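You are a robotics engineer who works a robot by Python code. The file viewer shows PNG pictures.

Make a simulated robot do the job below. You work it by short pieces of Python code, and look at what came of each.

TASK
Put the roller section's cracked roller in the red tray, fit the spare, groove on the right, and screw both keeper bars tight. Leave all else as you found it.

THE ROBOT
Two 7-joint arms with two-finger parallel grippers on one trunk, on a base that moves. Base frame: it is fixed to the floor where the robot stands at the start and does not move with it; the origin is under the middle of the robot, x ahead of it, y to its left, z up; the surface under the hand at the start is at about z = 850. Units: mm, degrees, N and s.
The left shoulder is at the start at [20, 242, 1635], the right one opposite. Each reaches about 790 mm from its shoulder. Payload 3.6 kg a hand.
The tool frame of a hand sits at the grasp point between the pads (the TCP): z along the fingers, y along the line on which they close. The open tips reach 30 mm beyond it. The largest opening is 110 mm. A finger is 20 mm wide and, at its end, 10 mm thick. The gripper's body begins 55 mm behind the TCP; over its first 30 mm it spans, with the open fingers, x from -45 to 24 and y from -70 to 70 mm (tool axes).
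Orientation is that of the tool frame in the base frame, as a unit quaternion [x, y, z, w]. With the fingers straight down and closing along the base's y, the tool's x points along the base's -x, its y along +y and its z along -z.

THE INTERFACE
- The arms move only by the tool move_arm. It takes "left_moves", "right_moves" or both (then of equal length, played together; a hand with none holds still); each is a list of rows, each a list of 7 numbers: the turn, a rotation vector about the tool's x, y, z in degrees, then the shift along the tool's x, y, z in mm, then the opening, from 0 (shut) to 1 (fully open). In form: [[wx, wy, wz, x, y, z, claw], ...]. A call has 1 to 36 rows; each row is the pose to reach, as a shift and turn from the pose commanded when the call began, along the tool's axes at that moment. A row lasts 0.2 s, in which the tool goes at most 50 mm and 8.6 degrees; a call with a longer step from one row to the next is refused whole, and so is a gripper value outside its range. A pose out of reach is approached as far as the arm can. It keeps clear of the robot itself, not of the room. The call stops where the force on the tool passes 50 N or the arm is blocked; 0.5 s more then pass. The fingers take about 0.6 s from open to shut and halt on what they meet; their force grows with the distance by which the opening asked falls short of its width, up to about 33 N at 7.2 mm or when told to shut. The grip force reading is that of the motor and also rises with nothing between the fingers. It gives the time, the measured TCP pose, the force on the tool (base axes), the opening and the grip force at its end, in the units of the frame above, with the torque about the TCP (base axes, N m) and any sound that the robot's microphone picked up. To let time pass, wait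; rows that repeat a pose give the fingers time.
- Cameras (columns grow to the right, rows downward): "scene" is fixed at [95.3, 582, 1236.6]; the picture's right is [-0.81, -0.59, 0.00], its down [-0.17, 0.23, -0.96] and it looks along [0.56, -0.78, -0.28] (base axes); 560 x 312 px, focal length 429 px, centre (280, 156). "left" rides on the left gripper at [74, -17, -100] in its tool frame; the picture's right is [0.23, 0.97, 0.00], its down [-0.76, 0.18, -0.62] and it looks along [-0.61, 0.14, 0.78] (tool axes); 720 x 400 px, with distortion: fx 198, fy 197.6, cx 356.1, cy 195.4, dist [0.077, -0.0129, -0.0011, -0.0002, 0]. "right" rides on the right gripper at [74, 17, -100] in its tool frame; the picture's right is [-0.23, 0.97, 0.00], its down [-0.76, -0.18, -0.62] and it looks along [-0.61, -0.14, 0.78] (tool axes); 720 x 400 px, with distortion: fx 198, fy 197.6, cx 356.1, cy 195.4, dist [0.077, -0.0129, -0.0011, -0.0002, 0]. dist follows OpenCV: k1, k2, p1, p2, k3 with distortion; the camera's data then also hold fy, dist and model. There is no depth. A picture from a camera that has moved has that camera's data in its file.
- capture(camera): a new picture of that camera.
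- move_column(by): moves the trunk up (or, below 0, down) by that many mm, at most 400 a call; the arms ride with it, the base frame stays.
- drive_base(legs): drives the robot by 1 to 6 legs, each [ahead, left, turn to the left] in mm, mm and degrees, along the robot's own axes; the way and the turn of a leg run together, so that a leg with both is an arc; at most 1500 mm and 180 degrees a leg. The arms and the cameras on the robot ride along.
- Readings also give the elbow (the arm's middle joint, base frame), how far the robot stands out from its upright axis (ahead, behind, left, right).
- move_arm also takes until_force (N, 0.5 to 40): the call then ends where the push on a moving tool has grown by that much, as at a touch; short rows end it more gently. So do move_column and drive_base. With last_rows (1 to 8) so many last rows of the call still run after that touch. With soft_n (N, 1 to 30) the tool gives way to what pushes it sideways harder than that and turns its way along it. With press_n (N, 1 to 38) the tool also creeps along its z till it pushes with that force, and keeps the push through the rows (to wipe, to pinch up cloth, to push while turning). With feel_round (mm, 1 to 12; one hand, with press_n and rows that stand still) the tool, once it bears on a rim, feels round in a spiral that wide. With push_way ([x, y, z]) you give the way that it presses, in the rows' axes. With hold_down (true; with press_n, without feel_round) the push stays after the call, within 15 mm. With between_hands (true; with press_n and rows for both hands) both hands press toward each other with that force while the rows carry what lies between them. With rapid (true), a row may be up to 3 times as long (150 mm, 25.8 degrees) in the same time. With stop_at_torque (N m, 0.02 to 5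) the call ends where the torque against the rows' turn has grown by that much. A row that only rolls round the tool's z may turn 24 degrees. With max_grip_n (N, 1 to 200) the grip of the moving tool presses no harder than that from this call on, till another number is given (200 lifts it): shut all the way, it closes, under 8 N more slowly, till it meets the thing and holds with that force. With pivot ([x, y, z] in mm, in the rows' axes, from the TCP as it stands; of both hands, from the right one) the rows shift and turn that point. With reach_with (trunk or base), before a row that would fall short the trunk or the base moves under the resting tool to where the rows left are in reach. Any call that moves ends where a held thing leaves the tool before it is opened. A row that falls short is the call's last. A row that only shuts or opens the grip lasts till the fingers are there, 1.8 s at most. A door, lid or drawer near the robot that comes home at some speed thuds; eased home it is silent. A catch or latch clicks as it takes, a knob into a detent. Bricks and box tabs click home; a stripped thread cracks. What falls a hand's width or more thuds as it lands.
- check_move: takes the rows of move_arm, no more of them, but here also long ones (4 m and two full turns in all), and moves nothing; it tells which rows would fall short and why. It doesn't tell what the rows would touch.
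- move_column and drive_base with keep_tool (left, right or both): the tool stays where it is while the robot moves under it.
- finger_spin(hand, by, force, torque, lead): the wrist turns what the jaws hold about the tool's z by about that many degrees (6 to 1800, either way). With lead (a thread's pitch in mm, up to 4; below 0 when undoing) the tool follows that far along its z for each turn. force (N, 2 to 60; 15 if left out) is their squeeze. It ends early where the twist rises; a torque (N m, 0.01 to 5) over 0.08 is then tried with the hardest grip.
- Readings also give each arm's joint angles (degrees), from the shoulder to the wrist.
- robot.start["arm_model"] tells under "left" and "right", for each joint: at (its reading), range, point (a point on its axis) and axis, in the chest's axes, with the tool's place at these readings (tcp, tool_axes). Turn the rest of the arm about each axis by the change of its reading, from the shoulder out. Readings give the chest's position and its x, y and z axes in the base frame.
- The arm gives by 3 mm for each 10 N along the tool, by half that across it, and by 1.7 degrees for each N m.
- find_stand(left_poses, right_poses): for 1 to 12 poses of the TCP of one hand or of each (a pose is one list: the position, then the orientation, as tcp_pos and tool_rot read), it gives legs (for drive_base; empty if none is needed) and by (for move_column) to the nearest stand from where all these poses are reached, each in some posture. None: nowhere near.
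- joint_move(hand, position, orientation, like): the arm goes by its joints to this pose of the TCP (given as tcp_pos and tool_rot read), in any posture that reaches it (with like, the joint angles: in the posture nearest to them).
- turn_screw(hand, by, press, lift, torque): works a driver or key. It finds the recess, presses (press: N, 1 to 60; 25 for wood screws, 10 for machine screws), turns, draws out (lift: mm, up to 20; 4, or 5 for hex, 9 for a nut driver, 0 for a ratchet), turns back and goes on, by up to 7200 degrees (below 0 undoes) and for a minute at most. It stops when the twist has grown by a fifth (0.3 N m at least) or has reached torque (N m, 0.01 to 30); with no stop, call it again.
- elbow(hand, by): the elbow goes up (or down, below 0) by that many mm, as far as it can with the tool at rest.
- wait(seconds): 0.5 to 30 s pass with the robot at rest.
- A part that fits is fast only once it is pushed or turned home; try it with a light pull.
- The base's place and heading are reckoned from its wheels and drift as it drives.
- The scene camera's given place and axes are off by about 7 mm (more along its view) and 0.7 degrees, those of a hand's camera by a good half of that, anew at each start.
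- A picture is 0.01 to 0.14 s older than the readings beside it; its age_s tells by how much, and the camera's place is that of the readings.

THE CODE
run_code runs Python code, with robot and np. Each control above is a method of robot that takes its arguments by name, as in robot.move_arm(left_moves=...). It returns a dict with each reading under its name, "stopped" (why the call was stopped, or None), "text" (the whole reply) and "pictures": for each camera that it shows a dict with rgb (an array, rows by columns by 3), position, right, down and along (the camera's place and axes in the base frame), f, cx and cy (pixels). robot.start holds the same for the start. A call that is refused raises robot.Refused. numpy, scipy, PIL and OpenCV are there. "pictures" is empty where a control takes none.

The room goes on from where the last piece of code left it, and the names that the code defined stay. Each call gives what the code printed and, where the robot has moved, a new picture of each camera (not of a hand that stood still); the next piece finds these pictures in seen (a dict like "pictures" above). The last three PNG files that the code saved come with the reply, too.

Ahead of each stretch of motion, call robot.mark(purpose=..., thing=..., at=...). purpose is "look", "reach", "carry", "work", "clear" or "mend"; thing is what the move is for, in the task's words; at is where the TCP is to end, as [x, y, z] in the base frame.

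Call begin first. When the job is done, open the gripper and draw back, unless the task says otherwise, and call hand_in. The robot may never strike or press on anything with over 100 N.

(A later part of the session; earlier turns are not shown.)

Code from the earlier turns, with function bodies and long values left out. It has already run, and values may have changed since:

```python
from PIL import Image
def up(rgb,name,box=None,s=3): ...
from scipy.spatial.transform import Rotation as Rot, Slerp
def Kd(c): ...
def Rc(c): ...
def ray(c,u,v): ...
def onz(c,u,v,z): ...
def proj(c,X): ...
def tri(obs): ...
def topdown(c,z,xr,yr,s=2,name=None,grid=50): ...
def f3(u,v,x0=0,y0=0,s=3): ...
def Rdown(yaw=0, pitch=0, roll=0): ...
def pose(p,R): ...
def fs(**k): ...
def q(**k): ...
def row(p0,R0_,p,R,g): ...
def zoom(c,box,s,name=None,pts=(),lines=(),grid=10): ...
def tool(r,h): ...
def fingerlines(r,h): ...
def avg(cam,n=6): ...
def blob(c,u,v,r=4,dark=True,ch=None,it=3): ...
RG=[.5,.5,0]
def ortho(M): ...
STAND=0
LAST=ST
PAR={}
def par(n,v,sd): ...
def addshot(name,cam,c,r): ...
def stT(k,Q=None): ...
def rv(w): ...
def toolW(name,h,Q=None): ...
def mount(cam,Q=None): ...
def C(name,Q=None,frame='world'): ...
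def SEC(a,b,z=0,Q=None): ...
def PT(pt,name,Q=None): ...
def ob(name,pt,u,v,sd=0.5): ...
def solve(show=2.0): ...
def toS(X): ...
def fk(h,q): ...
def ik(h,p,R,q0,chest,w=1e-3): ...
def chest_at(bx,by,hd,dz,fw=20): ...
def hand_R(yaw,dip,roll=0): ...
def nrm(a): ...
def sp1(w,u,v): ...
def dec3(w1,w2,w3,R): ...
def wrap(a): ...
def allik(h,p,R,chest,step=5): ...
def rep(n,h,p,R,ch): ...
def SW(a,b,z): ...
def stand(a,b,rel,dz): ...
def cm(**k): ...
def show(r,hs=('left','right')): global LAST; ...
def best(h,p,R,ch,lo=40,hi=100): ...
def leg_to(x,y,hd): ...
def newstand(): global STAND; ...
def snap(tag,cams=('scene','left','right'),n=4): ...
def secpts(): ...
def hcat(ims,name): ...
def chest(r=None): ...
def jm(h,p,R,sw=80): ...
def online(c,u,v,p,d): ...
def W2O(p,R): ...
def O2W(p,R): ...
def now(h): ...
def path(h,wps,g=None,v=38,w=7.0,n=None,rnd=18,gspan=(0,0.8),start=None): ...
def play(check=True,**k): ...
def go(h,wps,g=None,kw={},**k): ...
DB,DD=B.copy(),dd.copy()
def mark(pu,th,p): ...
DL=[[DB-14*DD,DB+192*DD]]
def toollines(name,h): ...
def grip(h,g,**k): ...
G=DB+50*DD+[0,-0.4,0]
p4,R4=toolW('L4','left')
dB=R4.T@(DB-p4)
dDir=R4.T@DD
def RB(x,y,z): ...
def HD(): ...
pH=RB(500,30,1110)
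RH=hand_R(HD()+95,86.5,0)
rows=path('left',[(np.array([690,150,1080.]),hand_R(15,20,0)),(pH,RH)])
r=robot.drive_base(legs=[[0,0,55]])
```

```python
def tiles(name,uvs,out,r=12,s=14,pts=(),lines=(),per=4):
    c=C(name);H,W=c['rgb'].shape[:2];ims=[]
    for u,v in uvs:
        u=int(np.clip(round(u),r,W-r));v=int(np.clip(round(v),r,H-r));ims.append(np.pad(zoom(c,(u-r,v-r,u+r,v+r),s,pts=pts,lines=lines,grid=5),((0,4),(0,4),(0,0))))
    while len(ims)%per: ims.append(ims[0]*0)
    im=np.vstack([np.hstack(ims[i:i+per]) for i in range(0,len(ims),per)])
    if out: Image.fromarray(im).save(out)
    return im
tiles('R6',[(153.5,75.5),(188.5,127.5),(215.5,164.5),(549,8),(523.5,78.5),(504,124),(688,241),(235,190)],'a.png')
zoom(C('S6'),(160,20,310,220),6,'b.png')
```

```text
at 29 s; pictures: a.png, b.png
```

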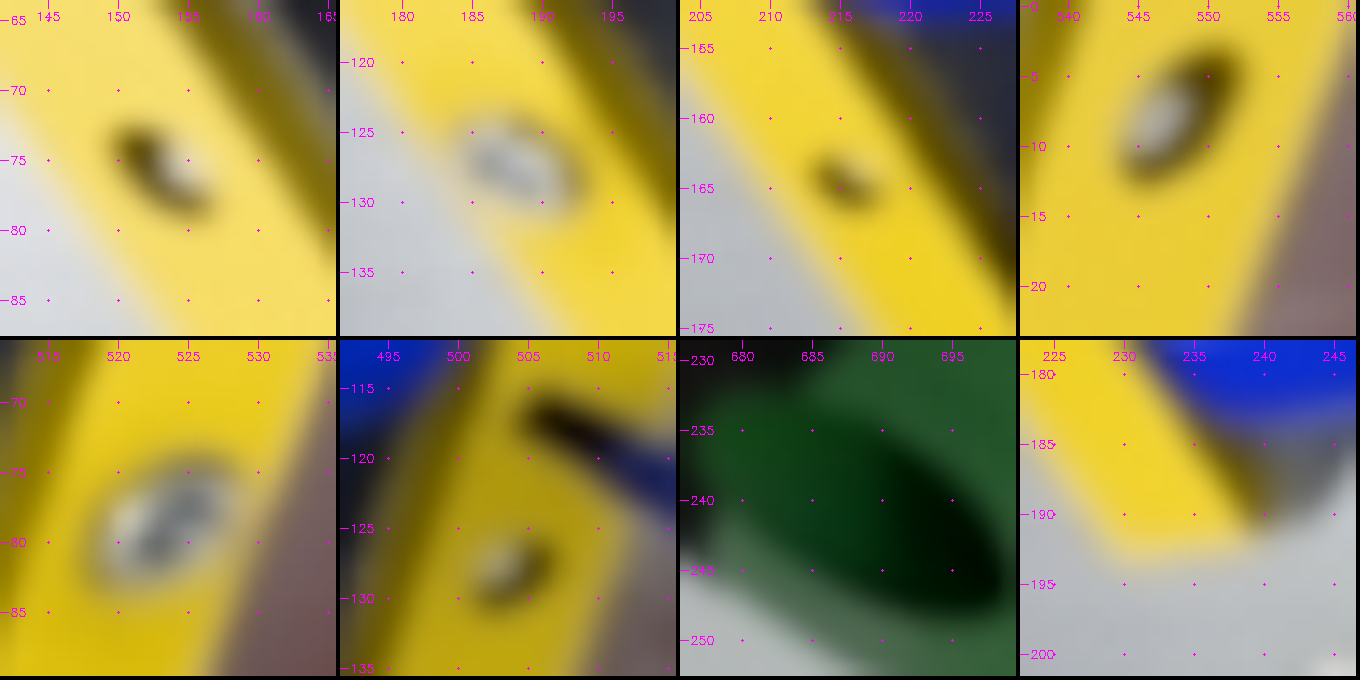

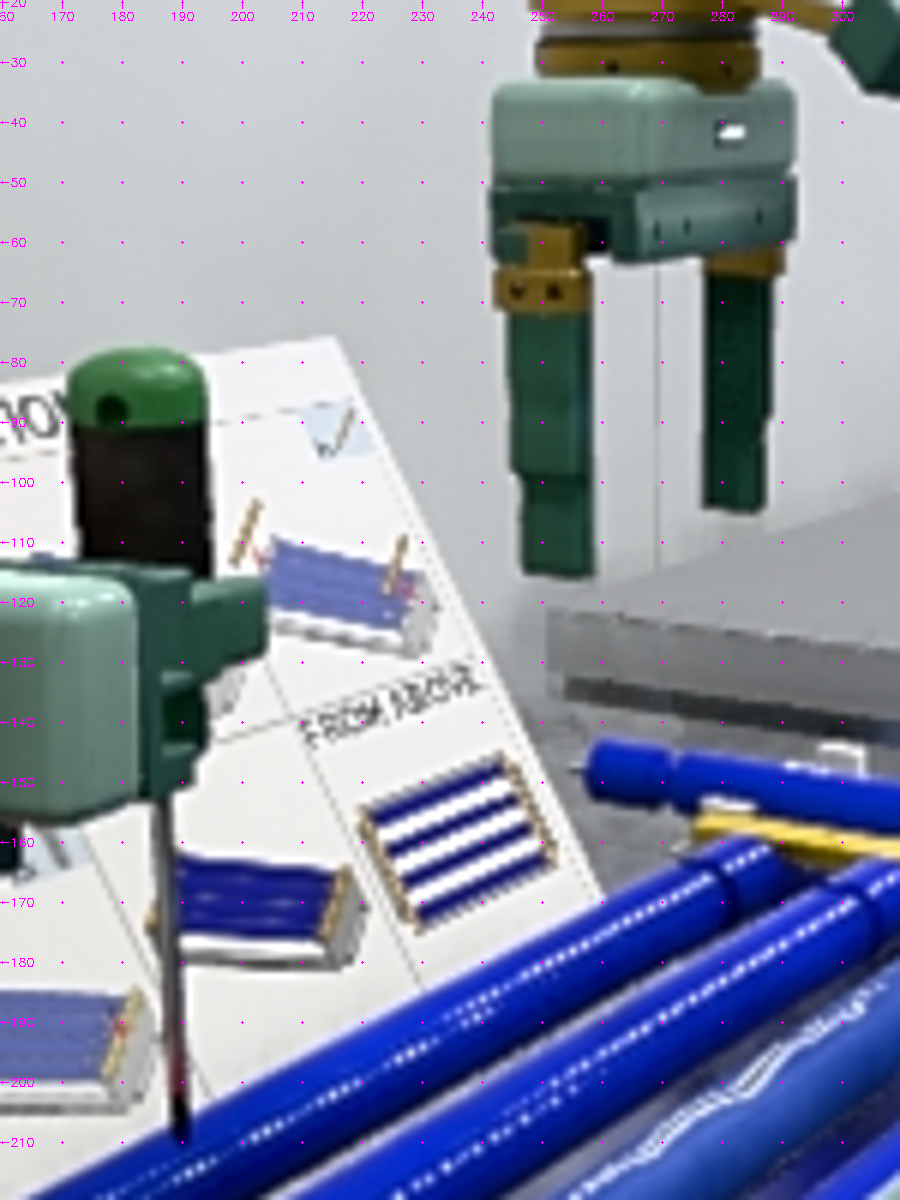

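```python
ob('R6',('hole',-1,-1),153.3,75.8,.4);ob('R6',('screw',-1),188.3,127.3,.6);ob('R6',('hole',-1,1),215.5,164.5,.4)
ob('R6',('hole',1,-1),548,7.9,.4);ob('R6',('screw',1),523.6,78.6,.6);ob('R6',('hole',1,1),503.9,128,.4)
ob('R6',('corner',-1,1,-1),229.5,194,.8)
for k,(u,v) in zip((2,1,-1),[(269,58),(274.1,57.3),(286.2,55.7)]): ob('S6',('gh','right',k),u,v,.4)
for k,(u,v) in zip((2,1,-1,-2),[(51,135.3),(63.3,132.7),(90.3,126.8),(100.5,124.5)]): ob('S5',('gh','left',k),*blob(C('S5'),u,v,2.5),.35)
par('p_tipL',dB+190*dDir,10);par('p_buttL',dB,10)
ob('S6',('intool','left','tipL'),189.8,209.8,.5);ob('R6',('intool','left','tipL'),504.5,116.4,.6);ob('S5',('intool','left','tipL'),27.3,166.1,.5)
ob('S6',('intool','left','buttL'),182.5,86.5,.6);ob('S5',('intool','left','buttL'),94,177.2,.6);ob('L6',('intool','left','buttL'),378,76,3)
PAR['st2']=np.array([0,0,0.]);solve()
```

```text
cam_scene [-0.13 -0.58 -0.06  0.89 -2.57 15.61] +- [0.1  0.09 0.05 1.18 1.32 0.8 ]
cam_left [ 0.46 -0.33  0.23  1.96  2.63 11.81] +- [0.09 0.08 0.07 0.17 0.34 0.49]
cam_right [ 0.04 -0.    0.18  0.31 -0.07 -4.01] +- [0.12 0.08 0.08 0.2  0.38 0.52]
sec [562.54 -57.87   5.94 929.69] +- [0.69 0.65 0.1  0.62]
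dim [ 63.88 231.76 125.11   9.77   2.53] +- [0.15 0.3  0.34 0.23 0.39]
gh [ 22.79  25.07  45.67 -62.44   9.21] +- [0.34 0.12 0.18 0.46 0.3 ]
st1 [ 0.19 -0.93 -1.58] +- [0.58 1.1  0.11]
p_dtip [974.47 221.88 854.98] +- [1.67 1.16 1.18]
p_hang [791.33 206.39 880.4 ] +- [0.97 0.85 0.92]
st2 [ 1.66 -0.47  0.29] +- [0.67 1.36 0.13]
p_tipL [-140.05   -0.43   27.52] +- [0.97 0.79 0.82]
p_buttL [50.89  0.27 15.29] +- [0.85 0.86 1.18]
cost 32.81883417624862 114
at 29 s; pictures: none, as the robot has not moved
```

```python
dB=np.array([50.5,0.2,15.6]);dT=np.array([-140.5,-0.2,27.8]);dDir=nrm(dT-dB)
pL,RL=toolW('L6','left')
zR=RL@dDir;yR=RL@[0,1,0];yR=nrm(yR-zR*(zR@yR));RR=Rot.from_matrix(np.array([np.cross(yR,zR),yR,zR]).T)
pG=pL+RL@(dB+4*dDir);xR=RR.apply([1,0,0]);print(pG,zR,xR)
HO_REL=(RL.T@(pG-pL),Rot.from_matrix(RL.T)*RR)
rows=path('right',[(pG+70*xR,RR),(pG,RR)],0.55,w=8,v=30,rnd=10)
print(len(rows))
mark('reach','screwdriver',pG)
r=play(right_moves=rows)
snap(7)
pL,RL=toolW('L7','left');DL=[[pL+RL@(dB-14*dDir),pL+RL@dT]]
pr,Rr=toolW('R7','right');print('butt/tip in right',Rr.T@(pL+RL@dB-pr),Rr.T@(pL+RL@dT-pr))
AX=[[pr+Rr@[0,0,-18],pr+Rr@[0,0,187]]]
hcat([zoom(C('S7'),(140,20,240,220),5,lines=AX+toollines('S7','right')),zoom(C('R7'),(290,70,430,260),5,lines=AX+toollines('R7','right'))],'a.png')
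```

```text
[ 571.08  146.77 1153.63] [ 0.  0. -1.] [ 0.27 -0.96 -0.  ]
16
t 33.5 stopped: None | base [82.5, 39.5, 10.8] chest [122.1, 47.4, 1229.0]
  right [569.3, 144.3, 1154.8] [0.796, -0.605, 0.0, 0.0] F [-0.5, -0.8, 0.5] T [0.05, 0.01, 0.01] w 62.0 gf 0.1 q [ 100    4  -73   72  141 -138   26] el [489.4, -120.3, 1258.6]
  extra {"right joints allow a turn about the tool's z of": [180.0, -210.0]}
  world right [ 570.21  146.23 1154.8 ] sec [  28.73  202.21 1154.8 ] ypr [105.82   0.     0.  ]
butt/tip in right [ 0.05 -0.64 -2.06] [  0.37  -0.9  189.33]
at 34 s; pictures: scene, right, a.png
```

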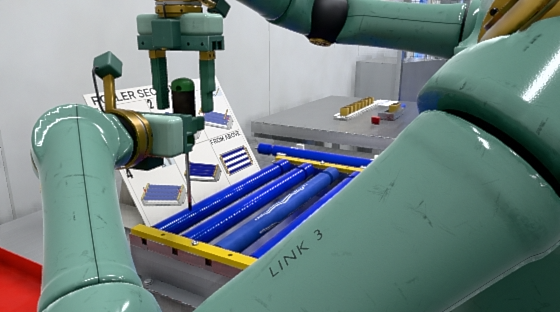

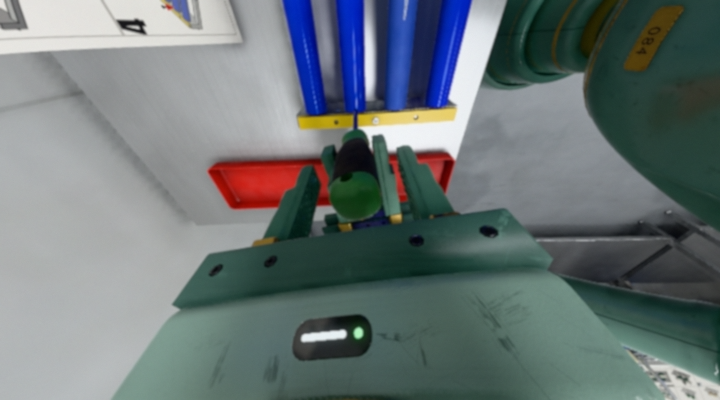

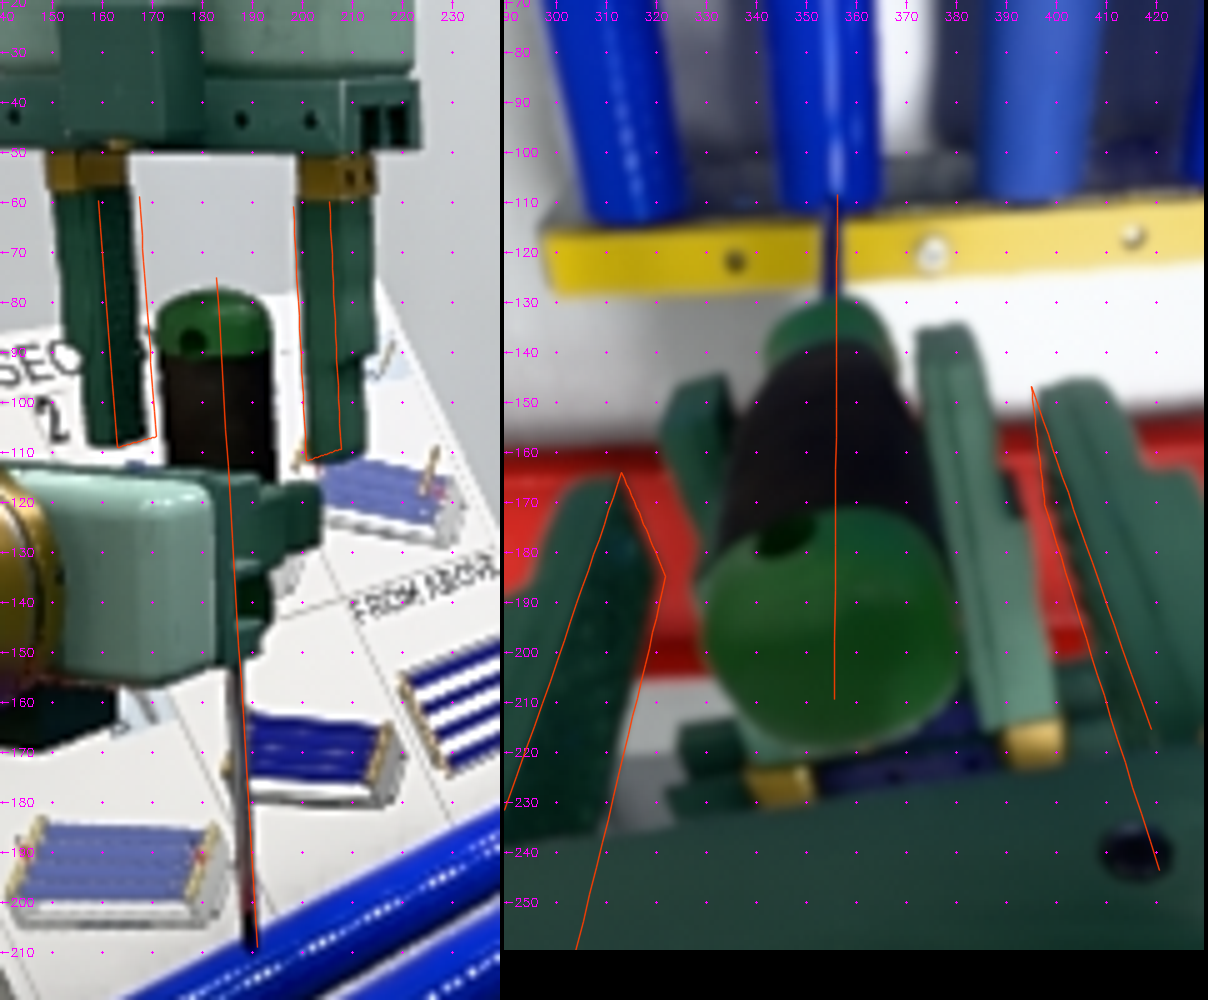

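```python
ob('R7',('hole',1,1),335.9,121.9,.4);ob('R7',('hole',1,-1),415.4,117.2,.4);ob('R7',('screw',1),375.3,120.7,.5)
r=play(check=False,right_moves=[[0,0,0,0,-0.8,4,0.45],[0,0,0,0,-0.8,4,0]])
if not r['stopped'] and 28<r['right_grip_width']<35:
    snap(8)
    pL,RL=now('left');zL=RL.apply([0,0,1]);pW=SW(10,395,1020)
    mark('clear','screwdriver',pW)
    r=grip('left',0.5)
    rows=path('left',[(pL-75*zL,RL),(pW,Rdown(6))],0.42,w=8,rnd=12)
    r=play(left_moves=rows)
    snap(9)
    pr,Rr=toolW('R9','right');AX=[[pr+Rr@[0,0,-18],pr+Rr@[0,0,185]]]
    zoom(C('R9'),(290,90,430,230),7,'a.png',pts=[AX[0][1]]+secpts())
    zoom(C('L9'),(0,30,360,260),4,'b.png',pts=[AX[0][1]]+secpts())
```

```text
t 34.2 stopped: None | base [82.5, 39.5, 10.8] chest [122.1, 47.4, 1229.0]
  right [570.5, 143.8, 1152.0] [0.796, -0.605, 0.0, 0.001] F [-1.6, -1.1, 1.9] T [0.02, 0.01, -0.02] w 32.7 gf 33.1 q [ 100    4  -73   72  140 -138   26] el [490.3, -120.5, 1256.4]
  extra {"right joints allow a turn about the tool's z of": [180.0, -210.0]}
  world right [ 571.41  145.73 1152.  ] sec [  29.88  201.59 1152.  ] ypr [105.82   0.07   0.09]
t 35.5 stopped: None | base [82.5, 39.5, 10.8] chest [122.0, 47.4, 1229.0]
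  left [565.1, 162.9, 1107.5] [0.582, -0.44, 0.544, 0.414] F [0.5, -0.2, 0.0] T [0.0, -0.01, -0.01] w 55.0 gf 0.1 q [ 46  29 -37  99 129 -60 140] el [264.8, 456.4, 1026.0]
  extra {'left_mean force': [0.46, 0.32, -0.59], 'right_mean force': [0.3, -0.19, 0.12], "left joints allow a turn about the tool's z of": [340.0, -60.0]}
  world left [ 565.91  164.81 1107.5 ] sec [  26.38  221.13 1107.5 ] ypr [108.74  86.27   2.8 ]
t 39.8 stopped: None | base [82.5, 39.5, 10.8] chest [121.5, 47.6, 1230.9]
  left [530.7, 335.5, 1020.3] [-0.049, 0.999, 0.0, 0.0] F [0.4, -0.3, -0.2] T [-0.03, 0.01, 0.01] w 46.2 gf 0.0 q [  70   36  -56   98  125 -140  101] el [305.5, 494.9, 1127.8]
  extra {"left joints allow a turn about the tool's z of": [280.0, -80.0]}
  world left [ 530.63  337.23 1020.3 ] sec [   9.12  396.28 1020.3 ] ypr [5.91 0.   0.  ]
at 40 s; pictures: scene, right, left, a.png, b.png
```

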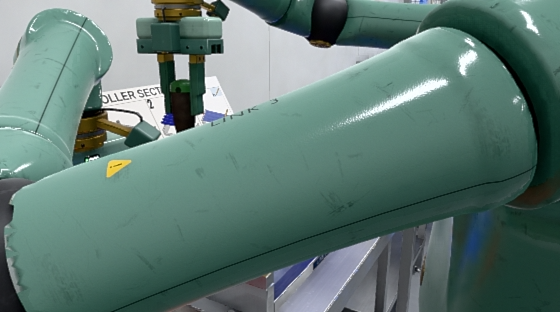

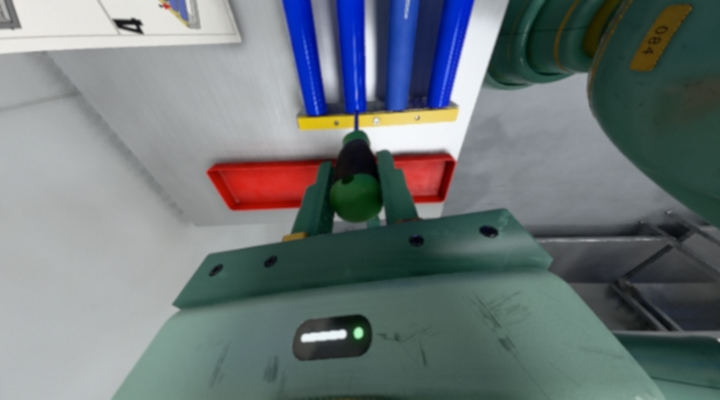

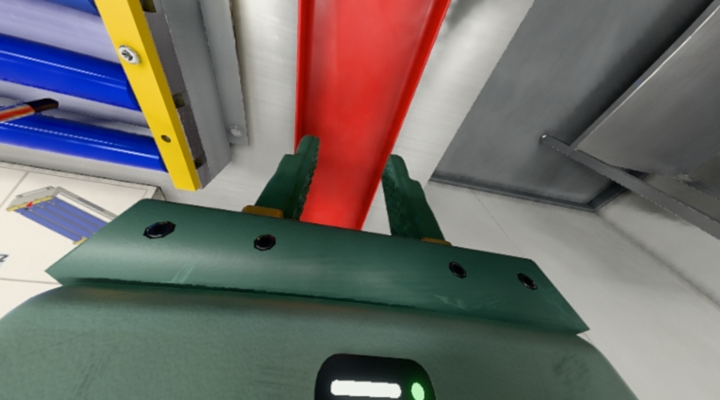

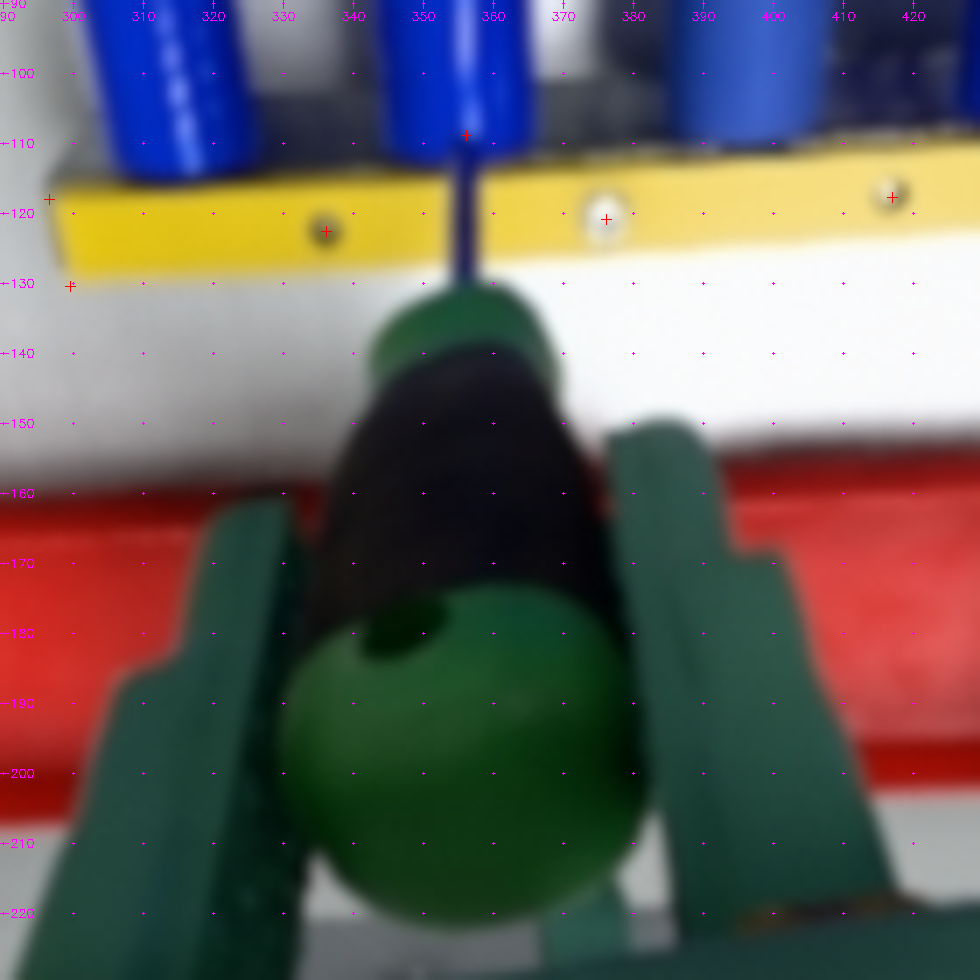

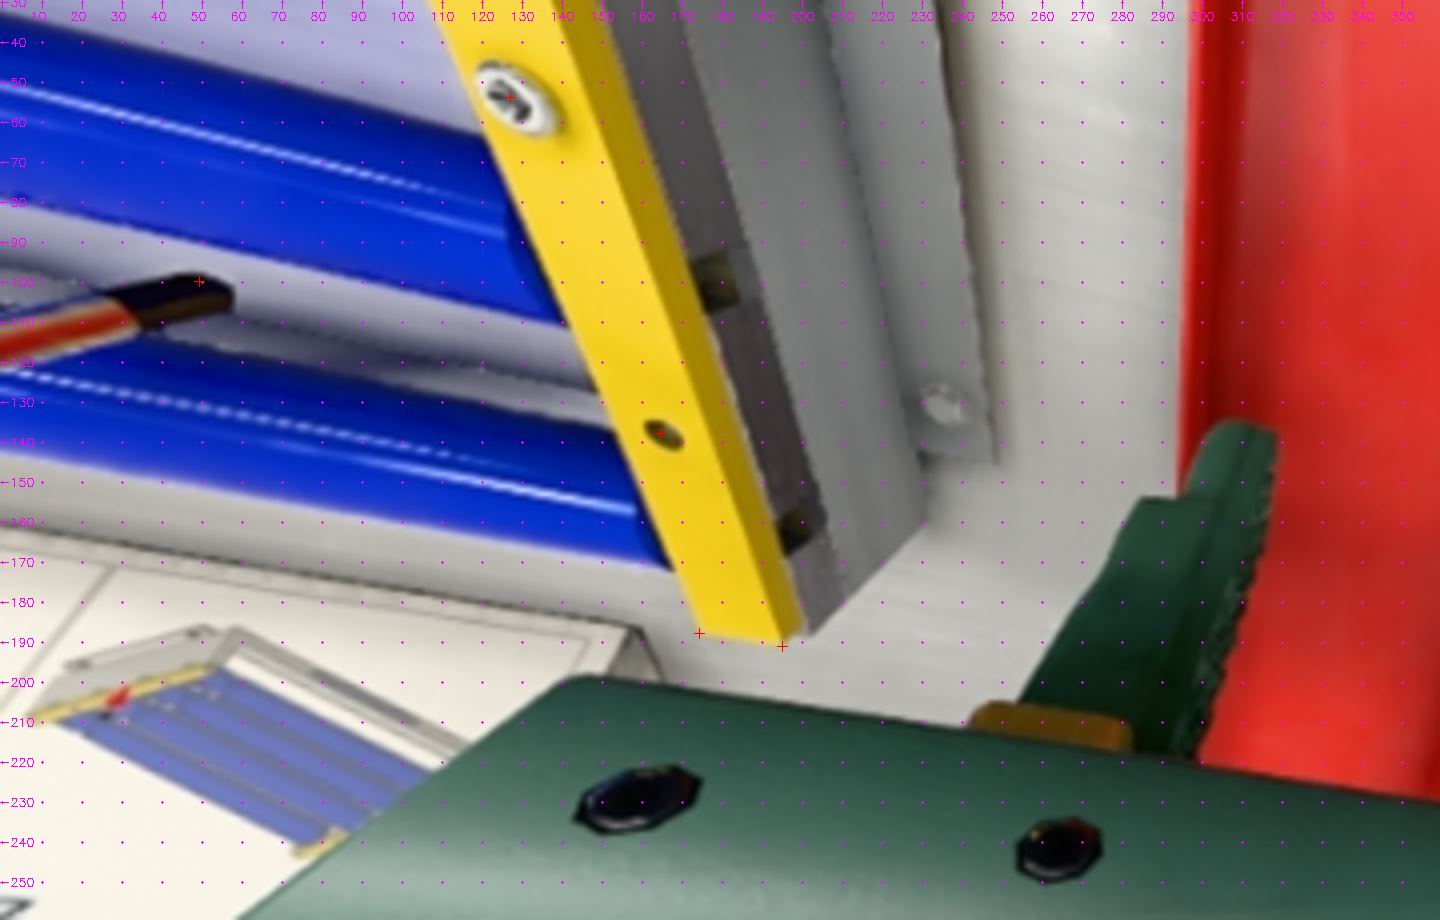

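```python
ob('L9',('hole',1,1),165.3,138.1,.4);ob('L9',('corner',1,1,1),195,190.5,.7);ob('L9',('corner',1,1,-1),174.7,187,.7);ob('L9',('screw',1),127.8,54.5,.8)
ob('R9',('hole',1,1),336,122.5,.4);ob('R9',('hole',1,-1),416.8,117.4,.4);ob('R9',('screw',1),376,120.7,.5)
par('p_tipR',[0,0,187],5)
ob('L9',('intool','right','tipR'),57.8,103.5,1);ob('R9',('intool','right','tipR'),356,109.7,.6);ob('S8',('intool','right','tipR'),189.8,209.8,.6)
solve()
def over(side,R,dz):
    X=SEC(0,side*PAR['dim'][1],dz);return X-R.apply(PAR['p_tipR'])
Rw=Rdown(106);pt=over(1,Rw,3.7+6);print(pt)
mark('reach','left keeper bar screw',pt)
r=go('right',[(pt+[0,0,10],Rw),(pt,Rw)],v=15,rnd=4)
snap(10,('left','right'))
def tipW(n): p,R=toolW(n,'right');return p+R@PAR['p_tipR']
sc=SEC(0,PAR['dim'][1],3.7);print(toS(tipW('R10')))
hcat([zoom(C('L10'),(70,20,170,90),9,lines=[[sc,sc+[0,0,30]]],pts=[tipW('L10')]),zoom(C('R10'),(330,85,385,135),12,lines=[[sc,sc+[0,0,30]]],pts=[tipW('R10')])],'a.png')
```

```text
cam_scene [-0.13 -0.59 -0.06  0.87 -2.6  15.6 ] +- [0.1  0.09 0.05 1.16 1.31 0.8 ]
cam_left [ 0.47 -0.3   0.23  2.02  2.59 11.7 ] +- [0.09 0.08 0.07 0.16 0.33 0.45]
cam_right [ 0.04  0.03  0.17  0.34 -0.11 -4.11] +- [0.09 0.08 0.07 0.19 0.35 0.48]
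sec [562.49 -58.04   5.92 929.63] +- [0.59 0.62 0.1  0.55]
dim [ 63.88 231.81 124.92   9.73   2.61] +- [0.13 0.27 0.31 0.2  0.34]
gh [ 22.87  25.07  45.69 -62.49   9.22] +- [0.32 0.12 0.18 0.44 0.3 ]
st1 [ 0.16 -1.03 -1.57] +- [0.56 1.09 0.11]
p_dtip [974.57 221.7  854.85] +- [1.62 1.13 1.14]
p_hang [791.28 206.26 880.33] +- [0.93 0.84 0.89]
st2 [ 1.69 -0.74  0.32] +- [0.6  1.12 0.12]
p_tipL [-140.08   -0.47   27.58] +- [0.94 0.72 0.71]
p_buttL [50.93  0.27 15.28] +- [0.84 0.85 1.16]
p_tipR [ -1.31  -1.86 185.65] +- [0.76 0.66 0.9 ]
cost 37.52618191923878 127
[ 537.14  170.76 1124.98]
t 41.1 stopped: None | base [82.5, 39.5, 10.8] chest [121.4, 48.2, 1231.9]
  right [535.8, 169.4, 1125.0] [0.796, -0.605, 0.0, 0.001] F [0.2, 1.1, -1.5] T [0.01, 0.01, -0.02] w 32.4 gf 33.3 q [  96    1  -73   77  136 -135   31] el [487.1, -104.5, 1237.6]
  extra {"right joints allow a turn about the tool's z of": [180.0, -220.0]}
  world right [ 536.54  171.09 1125.  ] sec [  -2.17  230.59 1125.  ] ypr [105.85   0.07   0.09]
[ -0.36 232.06 939.18]
at 41 s; pictures: scene, right, a.png
```

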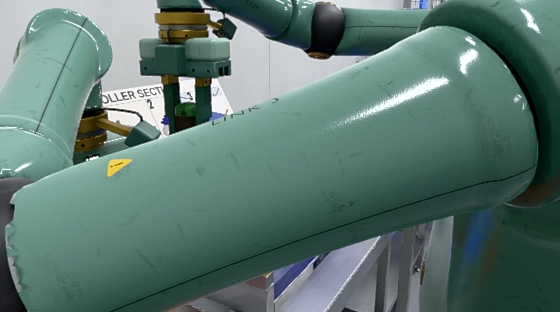

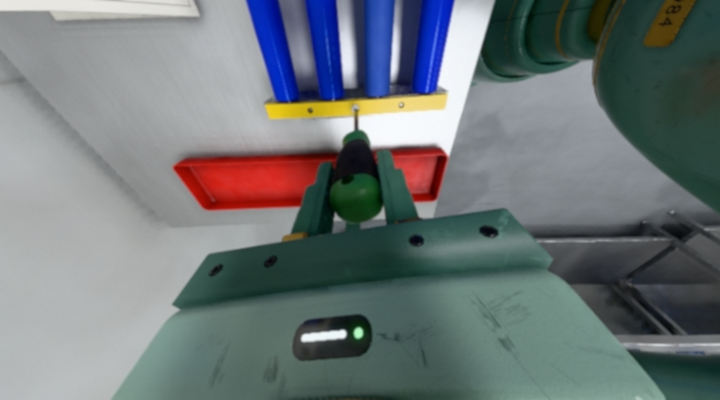

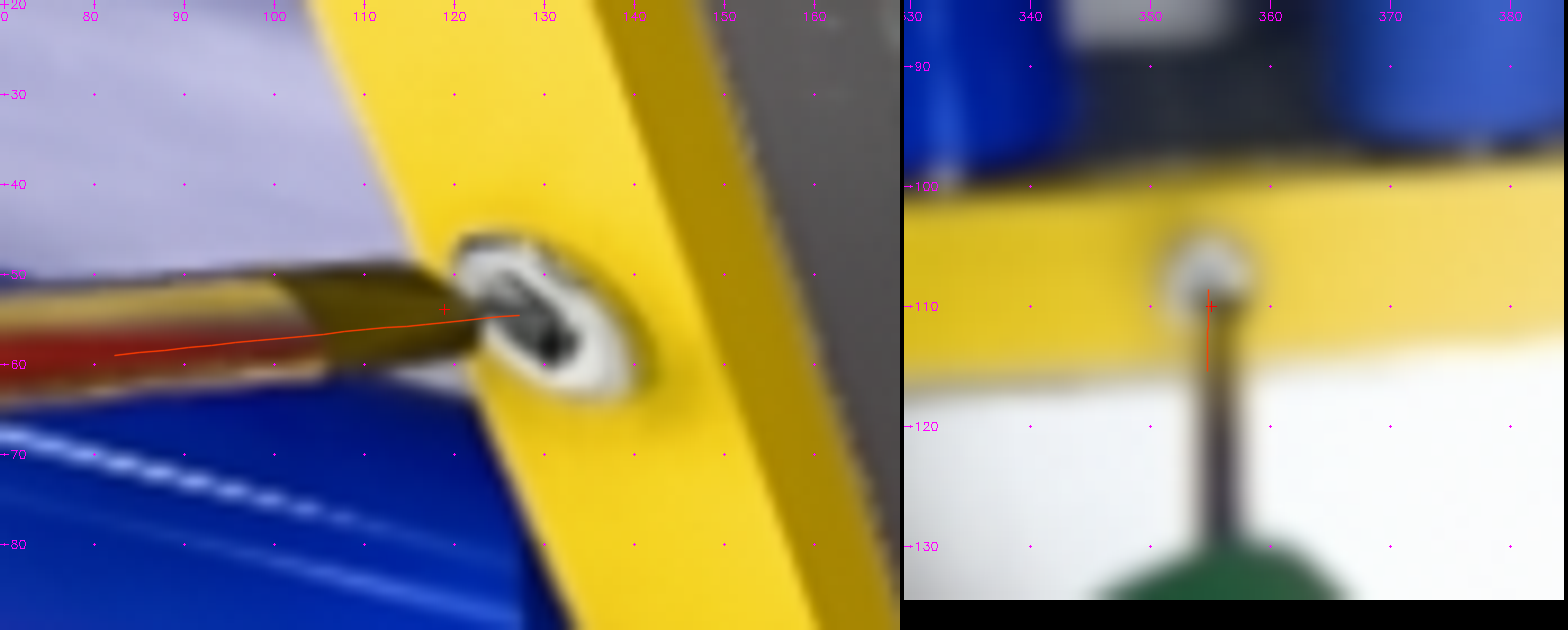

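```python
ob('L10',('intool','right','tipR'),123.3,55,.8);ob('R10',('intool','right','tipR'),355.7,109,.6)
ob('R10',('hole',1,1),*blob(C('R10'),310,111,4,True,RG),.5)
mark('work','left keeper bar screw',pt)
r=robot.turn_screw(hand='right',by=-2160,press=12,lift=4);show(r,('right',));print(r['text'][-900:])
snap(11,('left','right'));print(toS(tipW('R11')))
hcat([zoom(C('L11'),(70,20,170,90),9,lines=[[sc,sc+[0,0,30]]],pts=[sc+[0,0,z] for z in(0,5,10)]),zoom(C('R11'),(330,85,385,135),12,lines=[[sc,sc+[0,0,30]]],pts=[tipW('R11')])],'a.png')
```

```text
t 100.2 stopped: None | base [82.5, 39.5, 10.8] chest [121.3, 48.3, 1231.9]
  right [536.1, 168.6, 1125.9] [0.646, 0.763, 0.003, 0.001] F [0.0, -0.1, -0.5] T [0.01, 0.04, -0.02] w 32.4 gf 33.5 q [  87   -3  -60   78  141 -158 -127] el [484.5, -88.8, 1195.6]
  extra {'turned': -928.0}
time: 100.2
left_tcp_pos: [530.8, 335.4, 1020.5]
left_tool_rot: [-0.05, 0.999, 0.0, -0.001]
left_wrist_force: [-0.3, 0.0, 0.5]
left_torque: [0.02, -0.02, 0.01]
left_grip_width: 46.2
left_grasp_force: 0.0
left_joint angles: [70.0, 36.1, -56.3, 97.8, 124.5, -140.2, 101.2]
left_elbow: [305.5, 494.9, 1127.8]
right_tcp_pos: [536.1, 168.6, 1125.9]
right_tool_rot: [0.646, 0.763, 0.003, 0.001]
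right_wrist_force: [0.0, -0.1, -0.5]
right_torque: [0.01, 0.04, -0.02]
right_grip_width: 32.4
right_grasp_force: 33.5
right_joint angles: [87.1, -2.6, -60.4, 77.5, 141.2, -157.9, -126.6]
right_elbow: [484.5, -88.8, 1195.6]
trunk travel left (down, up): [-345.0, 418.0]
robot x, y, heading: [82.5, 39.5, 10.8]
stands out: [552.0, 322.0, 484.0, 303.0]
chest position: [121.3, 48.3, 1231.9]
chest axes: [[0.9768, 0.1837, -0.1104], [-0.1848, 0.9828, -0.0001], [0.1085, 0.0205, 0.9939]]
turned: -928.0
[ -2.14 228.11 939.54]
at 100 s; pictures: scene, right, a.png
```

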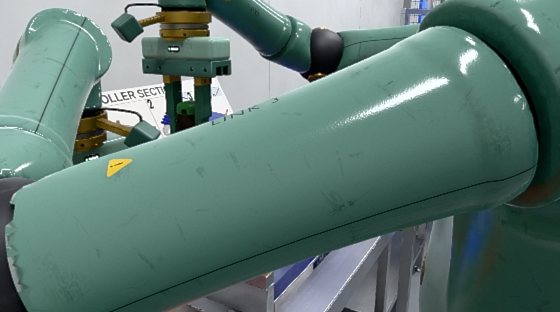

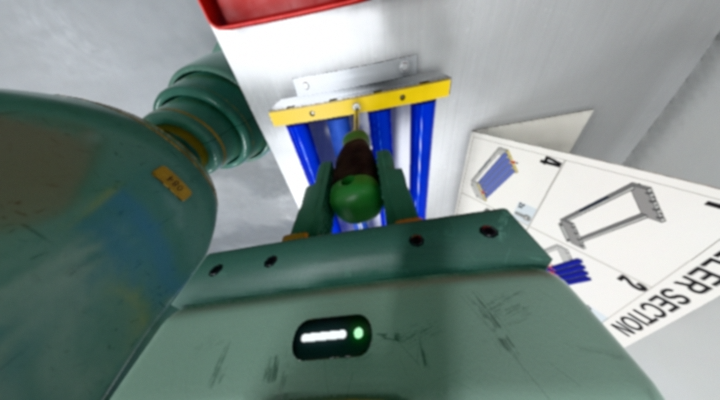

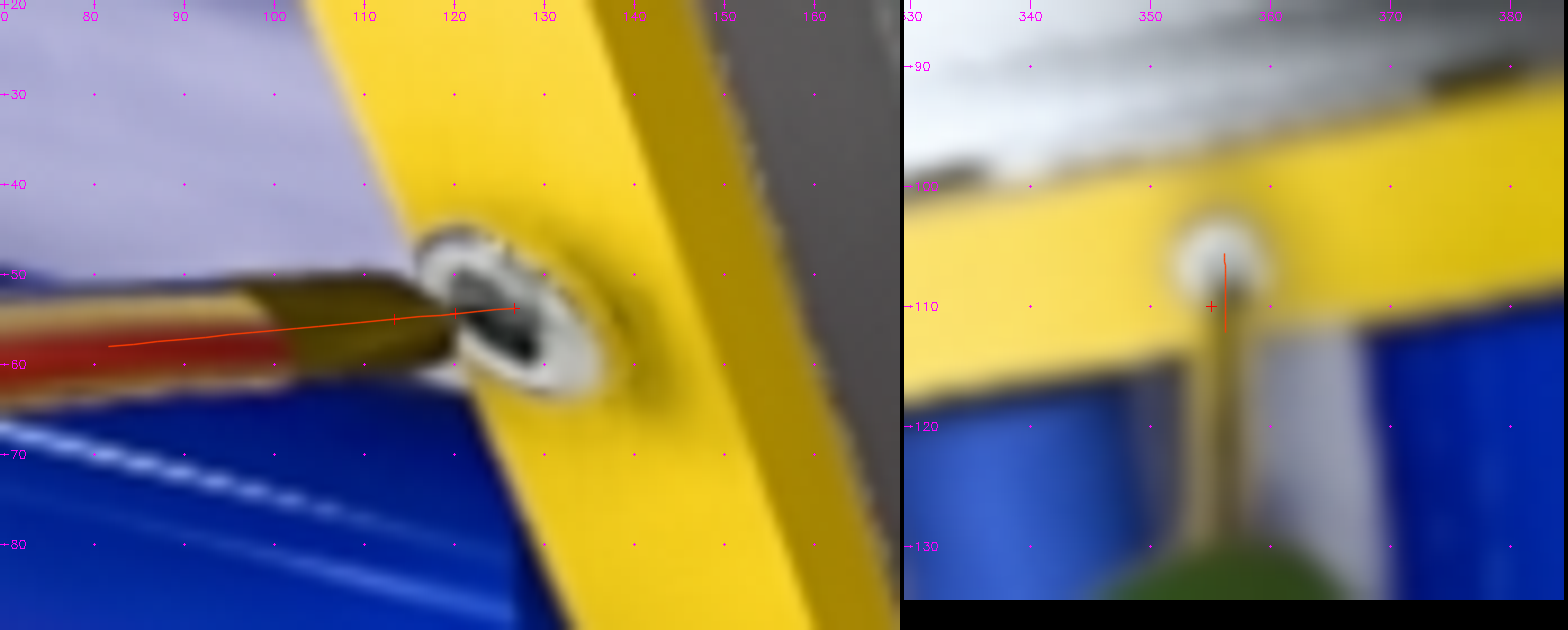

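```python
cL=C('L9');crn=PT(('corner',1,1,1),None)
print('bar thickness',online(cL,200,187.3,crn,np.array([0,0,-1.])),'plate bottom',online(cL,231,160,crn,np.array([0,0,-1.])))
r=robot.turn_screw(hand='right',by=-1440,press=10,lift=4);show(r,('right',))
snap(12,('left','right'));print(toS(tipW('R12')))
hcat([zoom(C('L12'),(70,20,170,90),9,lines=[[sc,sc+[0,0,30]]],pts=[sc+[0,0,z] for z in(0,5,10)]),zoom(C('R12'),(330,85,385,135),12,lines=[[sc,sc+[0,0,30]]],pts=[tipW('R12')])],'a.png')
hp=[PT(('hole',1,k),None) for k in(1,-1)]
Image.fromarray(np.vstack([tiles(n,proj(C(n),hp),None,pts=hp,per=2) for n in('R10','R11','R12')])).save('b.png')
```

```text
bar thickness [ 7.44 -0.4 ] plate bottom [75.31 -2.61]
t 146.3 stopped: None | base [82.5, 39.5, 10.8] chest [121.2, 48.3, 1232.0]
  right [536.9, 167.4, 1129.1] [0.742, 0.67, 0.001, 0.001] F [0.8, -1.1, -0.5] T [-0.02, -0.05, 0.02] w 32.5 gf 32.5 q [  88   -2  -61   77  142 -157 -112] el [483.5, -90.8, 1196.1]
  extra {'turned': -1090.0}
[ -2.18 227.37 943.19]
at 146 s; pictures: scene, right, a.png, b.png
```

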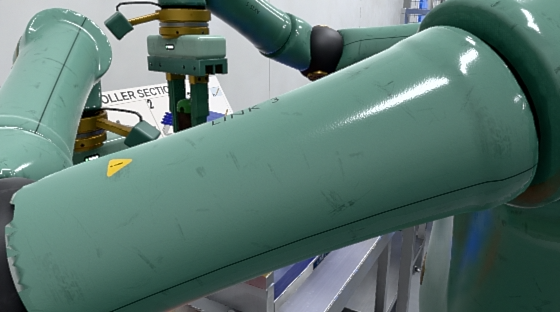

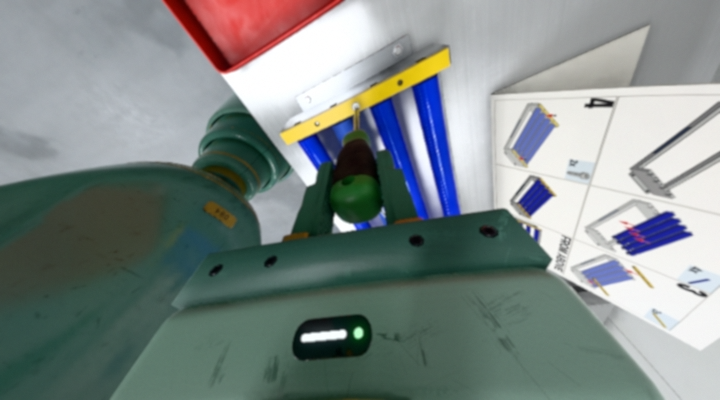

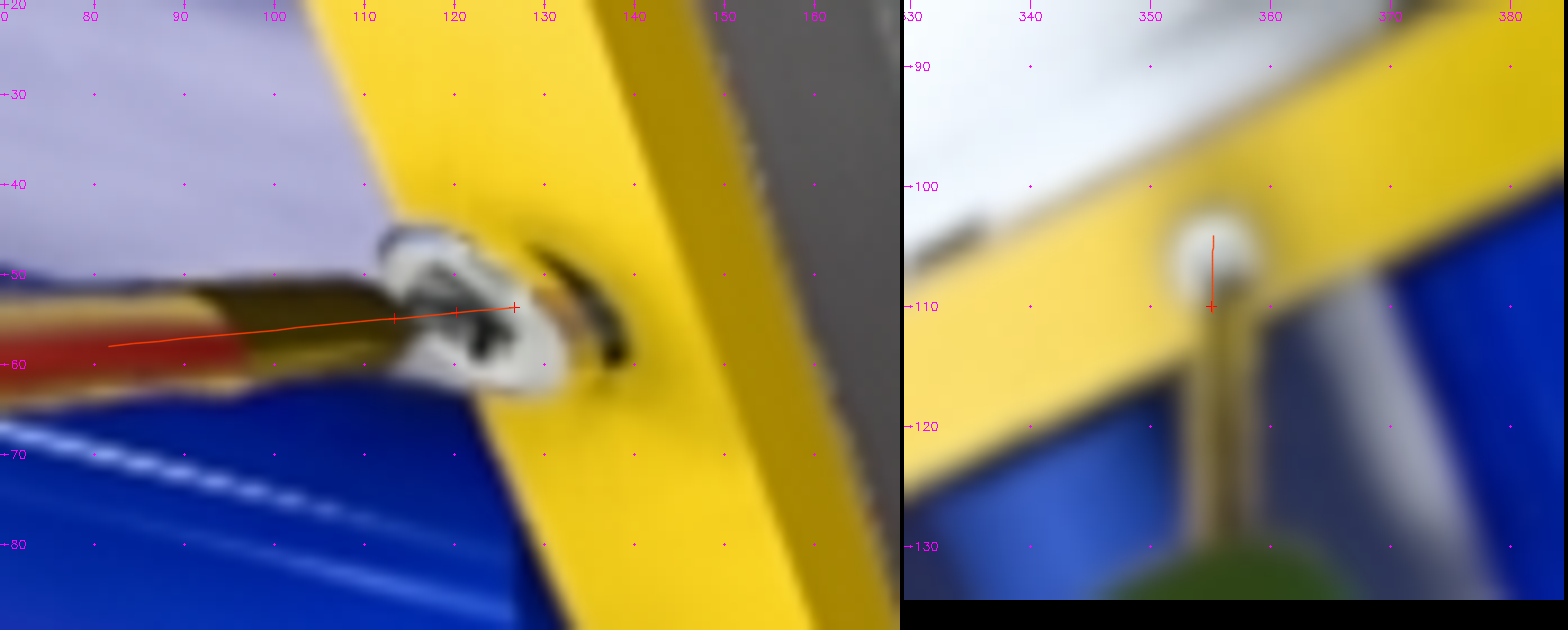

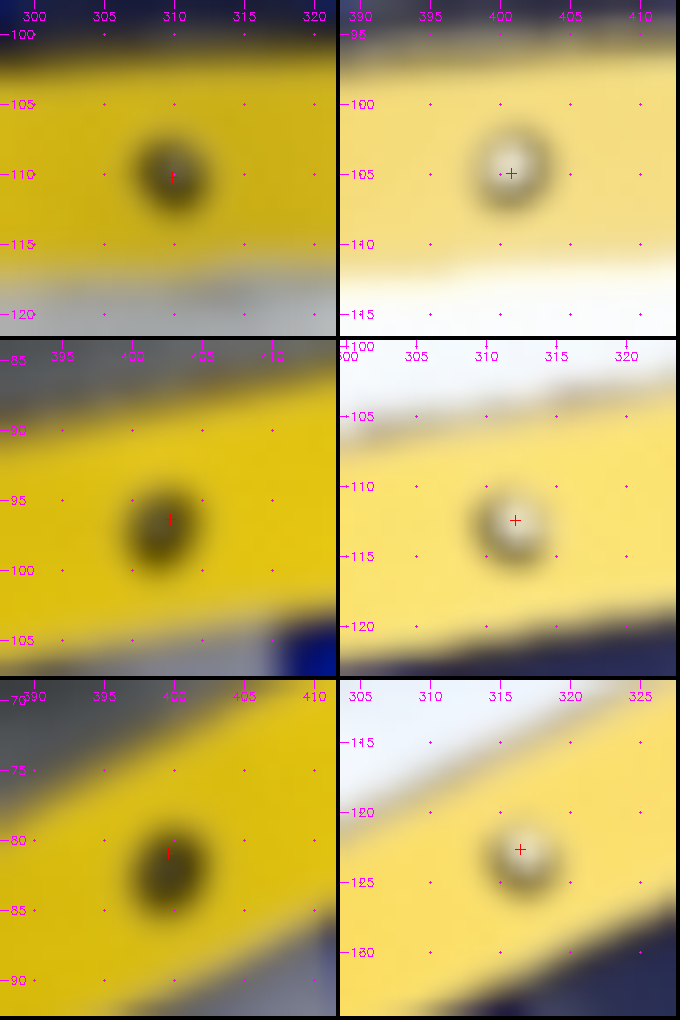

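```python
ob('R10',('hole',1,-1),400.8,104.5,.4);ob('R11',('hole',1,1),402.1,97,.4);ob('R11',('hole',1,-1),311.9,112.8,.4);ob('R12',('hole',1,1),399.5,82.3,.4);ob('R12',('hole',1,-1),316.7,123.3,.4)
r=robot.turn_screw(hand='right',by=-1080,press=10,lift=4);show(r,('right',))
snap(13,('left','right'));print(toS(tipW('R13')))
hcat([zoom(C('L13'),(70,20,170,90),9,lines=[[sc,sc+[0,0,30]]],pts=[sc+[0,0,z] for z in(0,5,10)]),zoom(C('R13'),(330,85,385,135),12,lines=[[sc,sc+[0,0,30]]],pts=[tipW('R13')])],'a.png')
```

```text
t 194.6 stopped: None | base [82.5, 39.5, 10.8] chest [120.8, 47.4, 1232.6]
  right [537.8, 170.1, 1122.9] [0.878, 0.479, -0.003, 0.002] F [-0.2, 0.4, -1.0] T [-0.02, 0.0, 0.02] w 32.5 gf 33.0 q [  88   -2  -63   76  139 -153  -89] el [482.6, -90.3, 1204.8]
  extra {'turned': -1079.0}
[ -3.74 230.32 937.61]
at 195 s; pictures: scene, right, a.png
```

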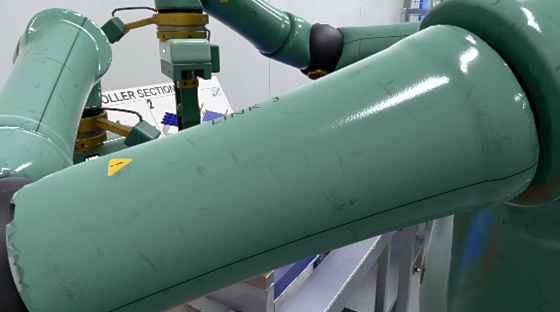

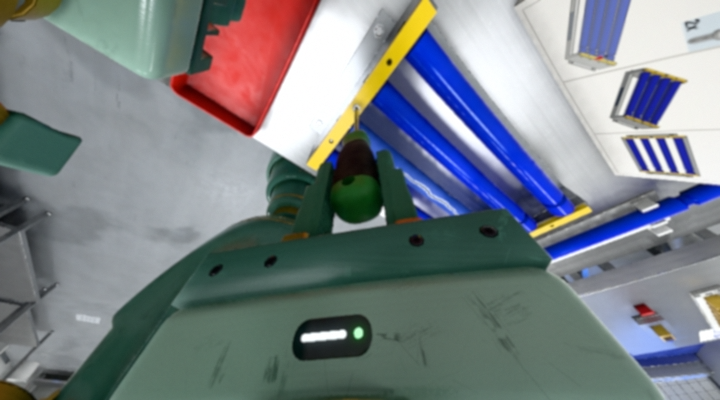

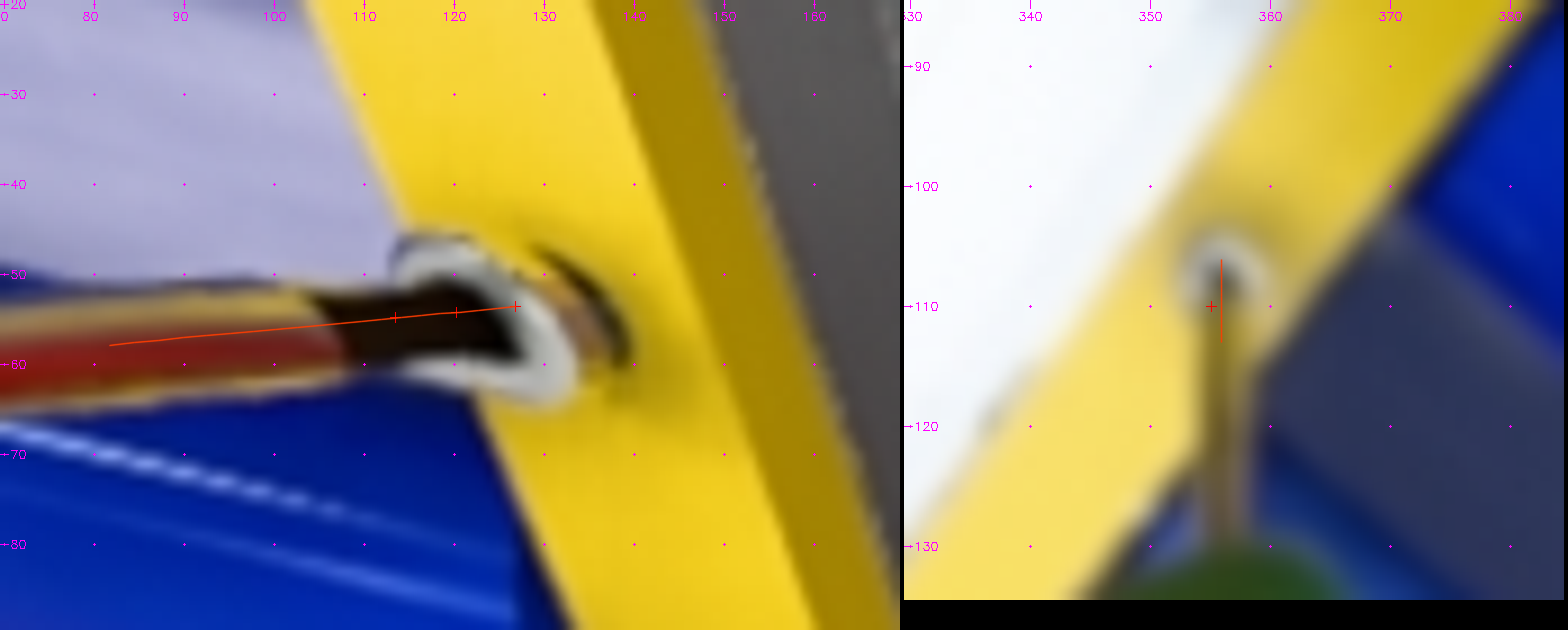

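```python
p,R=now('right')
mark('clear','left keeper bar screw',p+[0,0,30])
r=go('right',[(p+[0,0,30],R)],v=12)
snap(14,('left','right'))
ob('R13',('hole',1,1),*blob(C('R13'),388.5,62,4,True,RG),.4)
solve()
hcat([zoom(C('L14'),(50,20,170,90),8,lines=[[sc,sc+[0,0,30]]],pts=[tipW('L14')]),zoom(C('R14'),(330,85,385,135),12,lines=[[sc,sc+[0,0,30]]],pts=[tipW('R14')])],'a.png')
```

```text
t 195.7 stopped: None | base [82.5, 39.5, 10.8] chest [120.9, 47.5, 1232.3]
  right [537.4, 170.3, 1152.6] [0.878, 0.479, -0.003, 0.002] F [-0.3, -0.1, -1.3] T [-0.02, 0.0, 0.02] w 32.5 gf 33.0 q [  96   -1  -68   74  142 -145  -94] el [485.3, -95.8, 1242.2]
  extra {"right joints allow a turn about the tool's z of": [310.0, -90.0]}
  world right [ 538.13  172.   1152.6 ] sec [  -0.49  231.33 1152.6 ] ypr [-122.45   -0.41    0.04]
cam_scene [-0.12 -0.6  -0.05  0.92 -2.82 15.6 ] +- [0.1  0.09 0.05 1.16 1.3  0.8 ]
cam_left [ 0.44 -0.25  0.22  2.11  2.59 11.46] +- [0.09 0.07 0.07 0.15 0.33 0.44]
cam_right [-0.01  0.04  0.17  0.33 -0.08 -4.34] +- [0.08 0.06 0.07 0.18 0.35 0.46]
sec [562.08 -58.11   5.89 929.78] +- [0.51 0.59 0.09 0.52]
dim [ 63.82 231.73 124.87   9.73   2.59] +- [0.12 0.24 0.31 0.2  0.34]
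gh [ 23.    25.09  45.71 -62.62   9.23] +- [0.31 0.12 0.18 0.43 0.3 ]
st1 [ 0.04 -1.15 -1.57] +- [0.55 1.09 0.11]
p_dtip [974.41 221.41 854.72] +- [1.61 1.12 1.14]
p_hang [790.98 206.05 880.35] +- [0.91 0.83 0.88]
st2 [ 1.57 -0.31  0.3 ] +- [0.57 1.04 0.11]
p_tipL [-139.95   -0.31   27.73] +- [0.94 0.7  0.69]
p_buttL [51.08  0.41 15.26] +- [0.83 0.84 1.16]
p_tipR [ -0.81  -1.62 186.38] +- [0.53 0.46 0.81]
cost 43.75076558435318 136
at 196 s; pictures: scene, right, a.png
```

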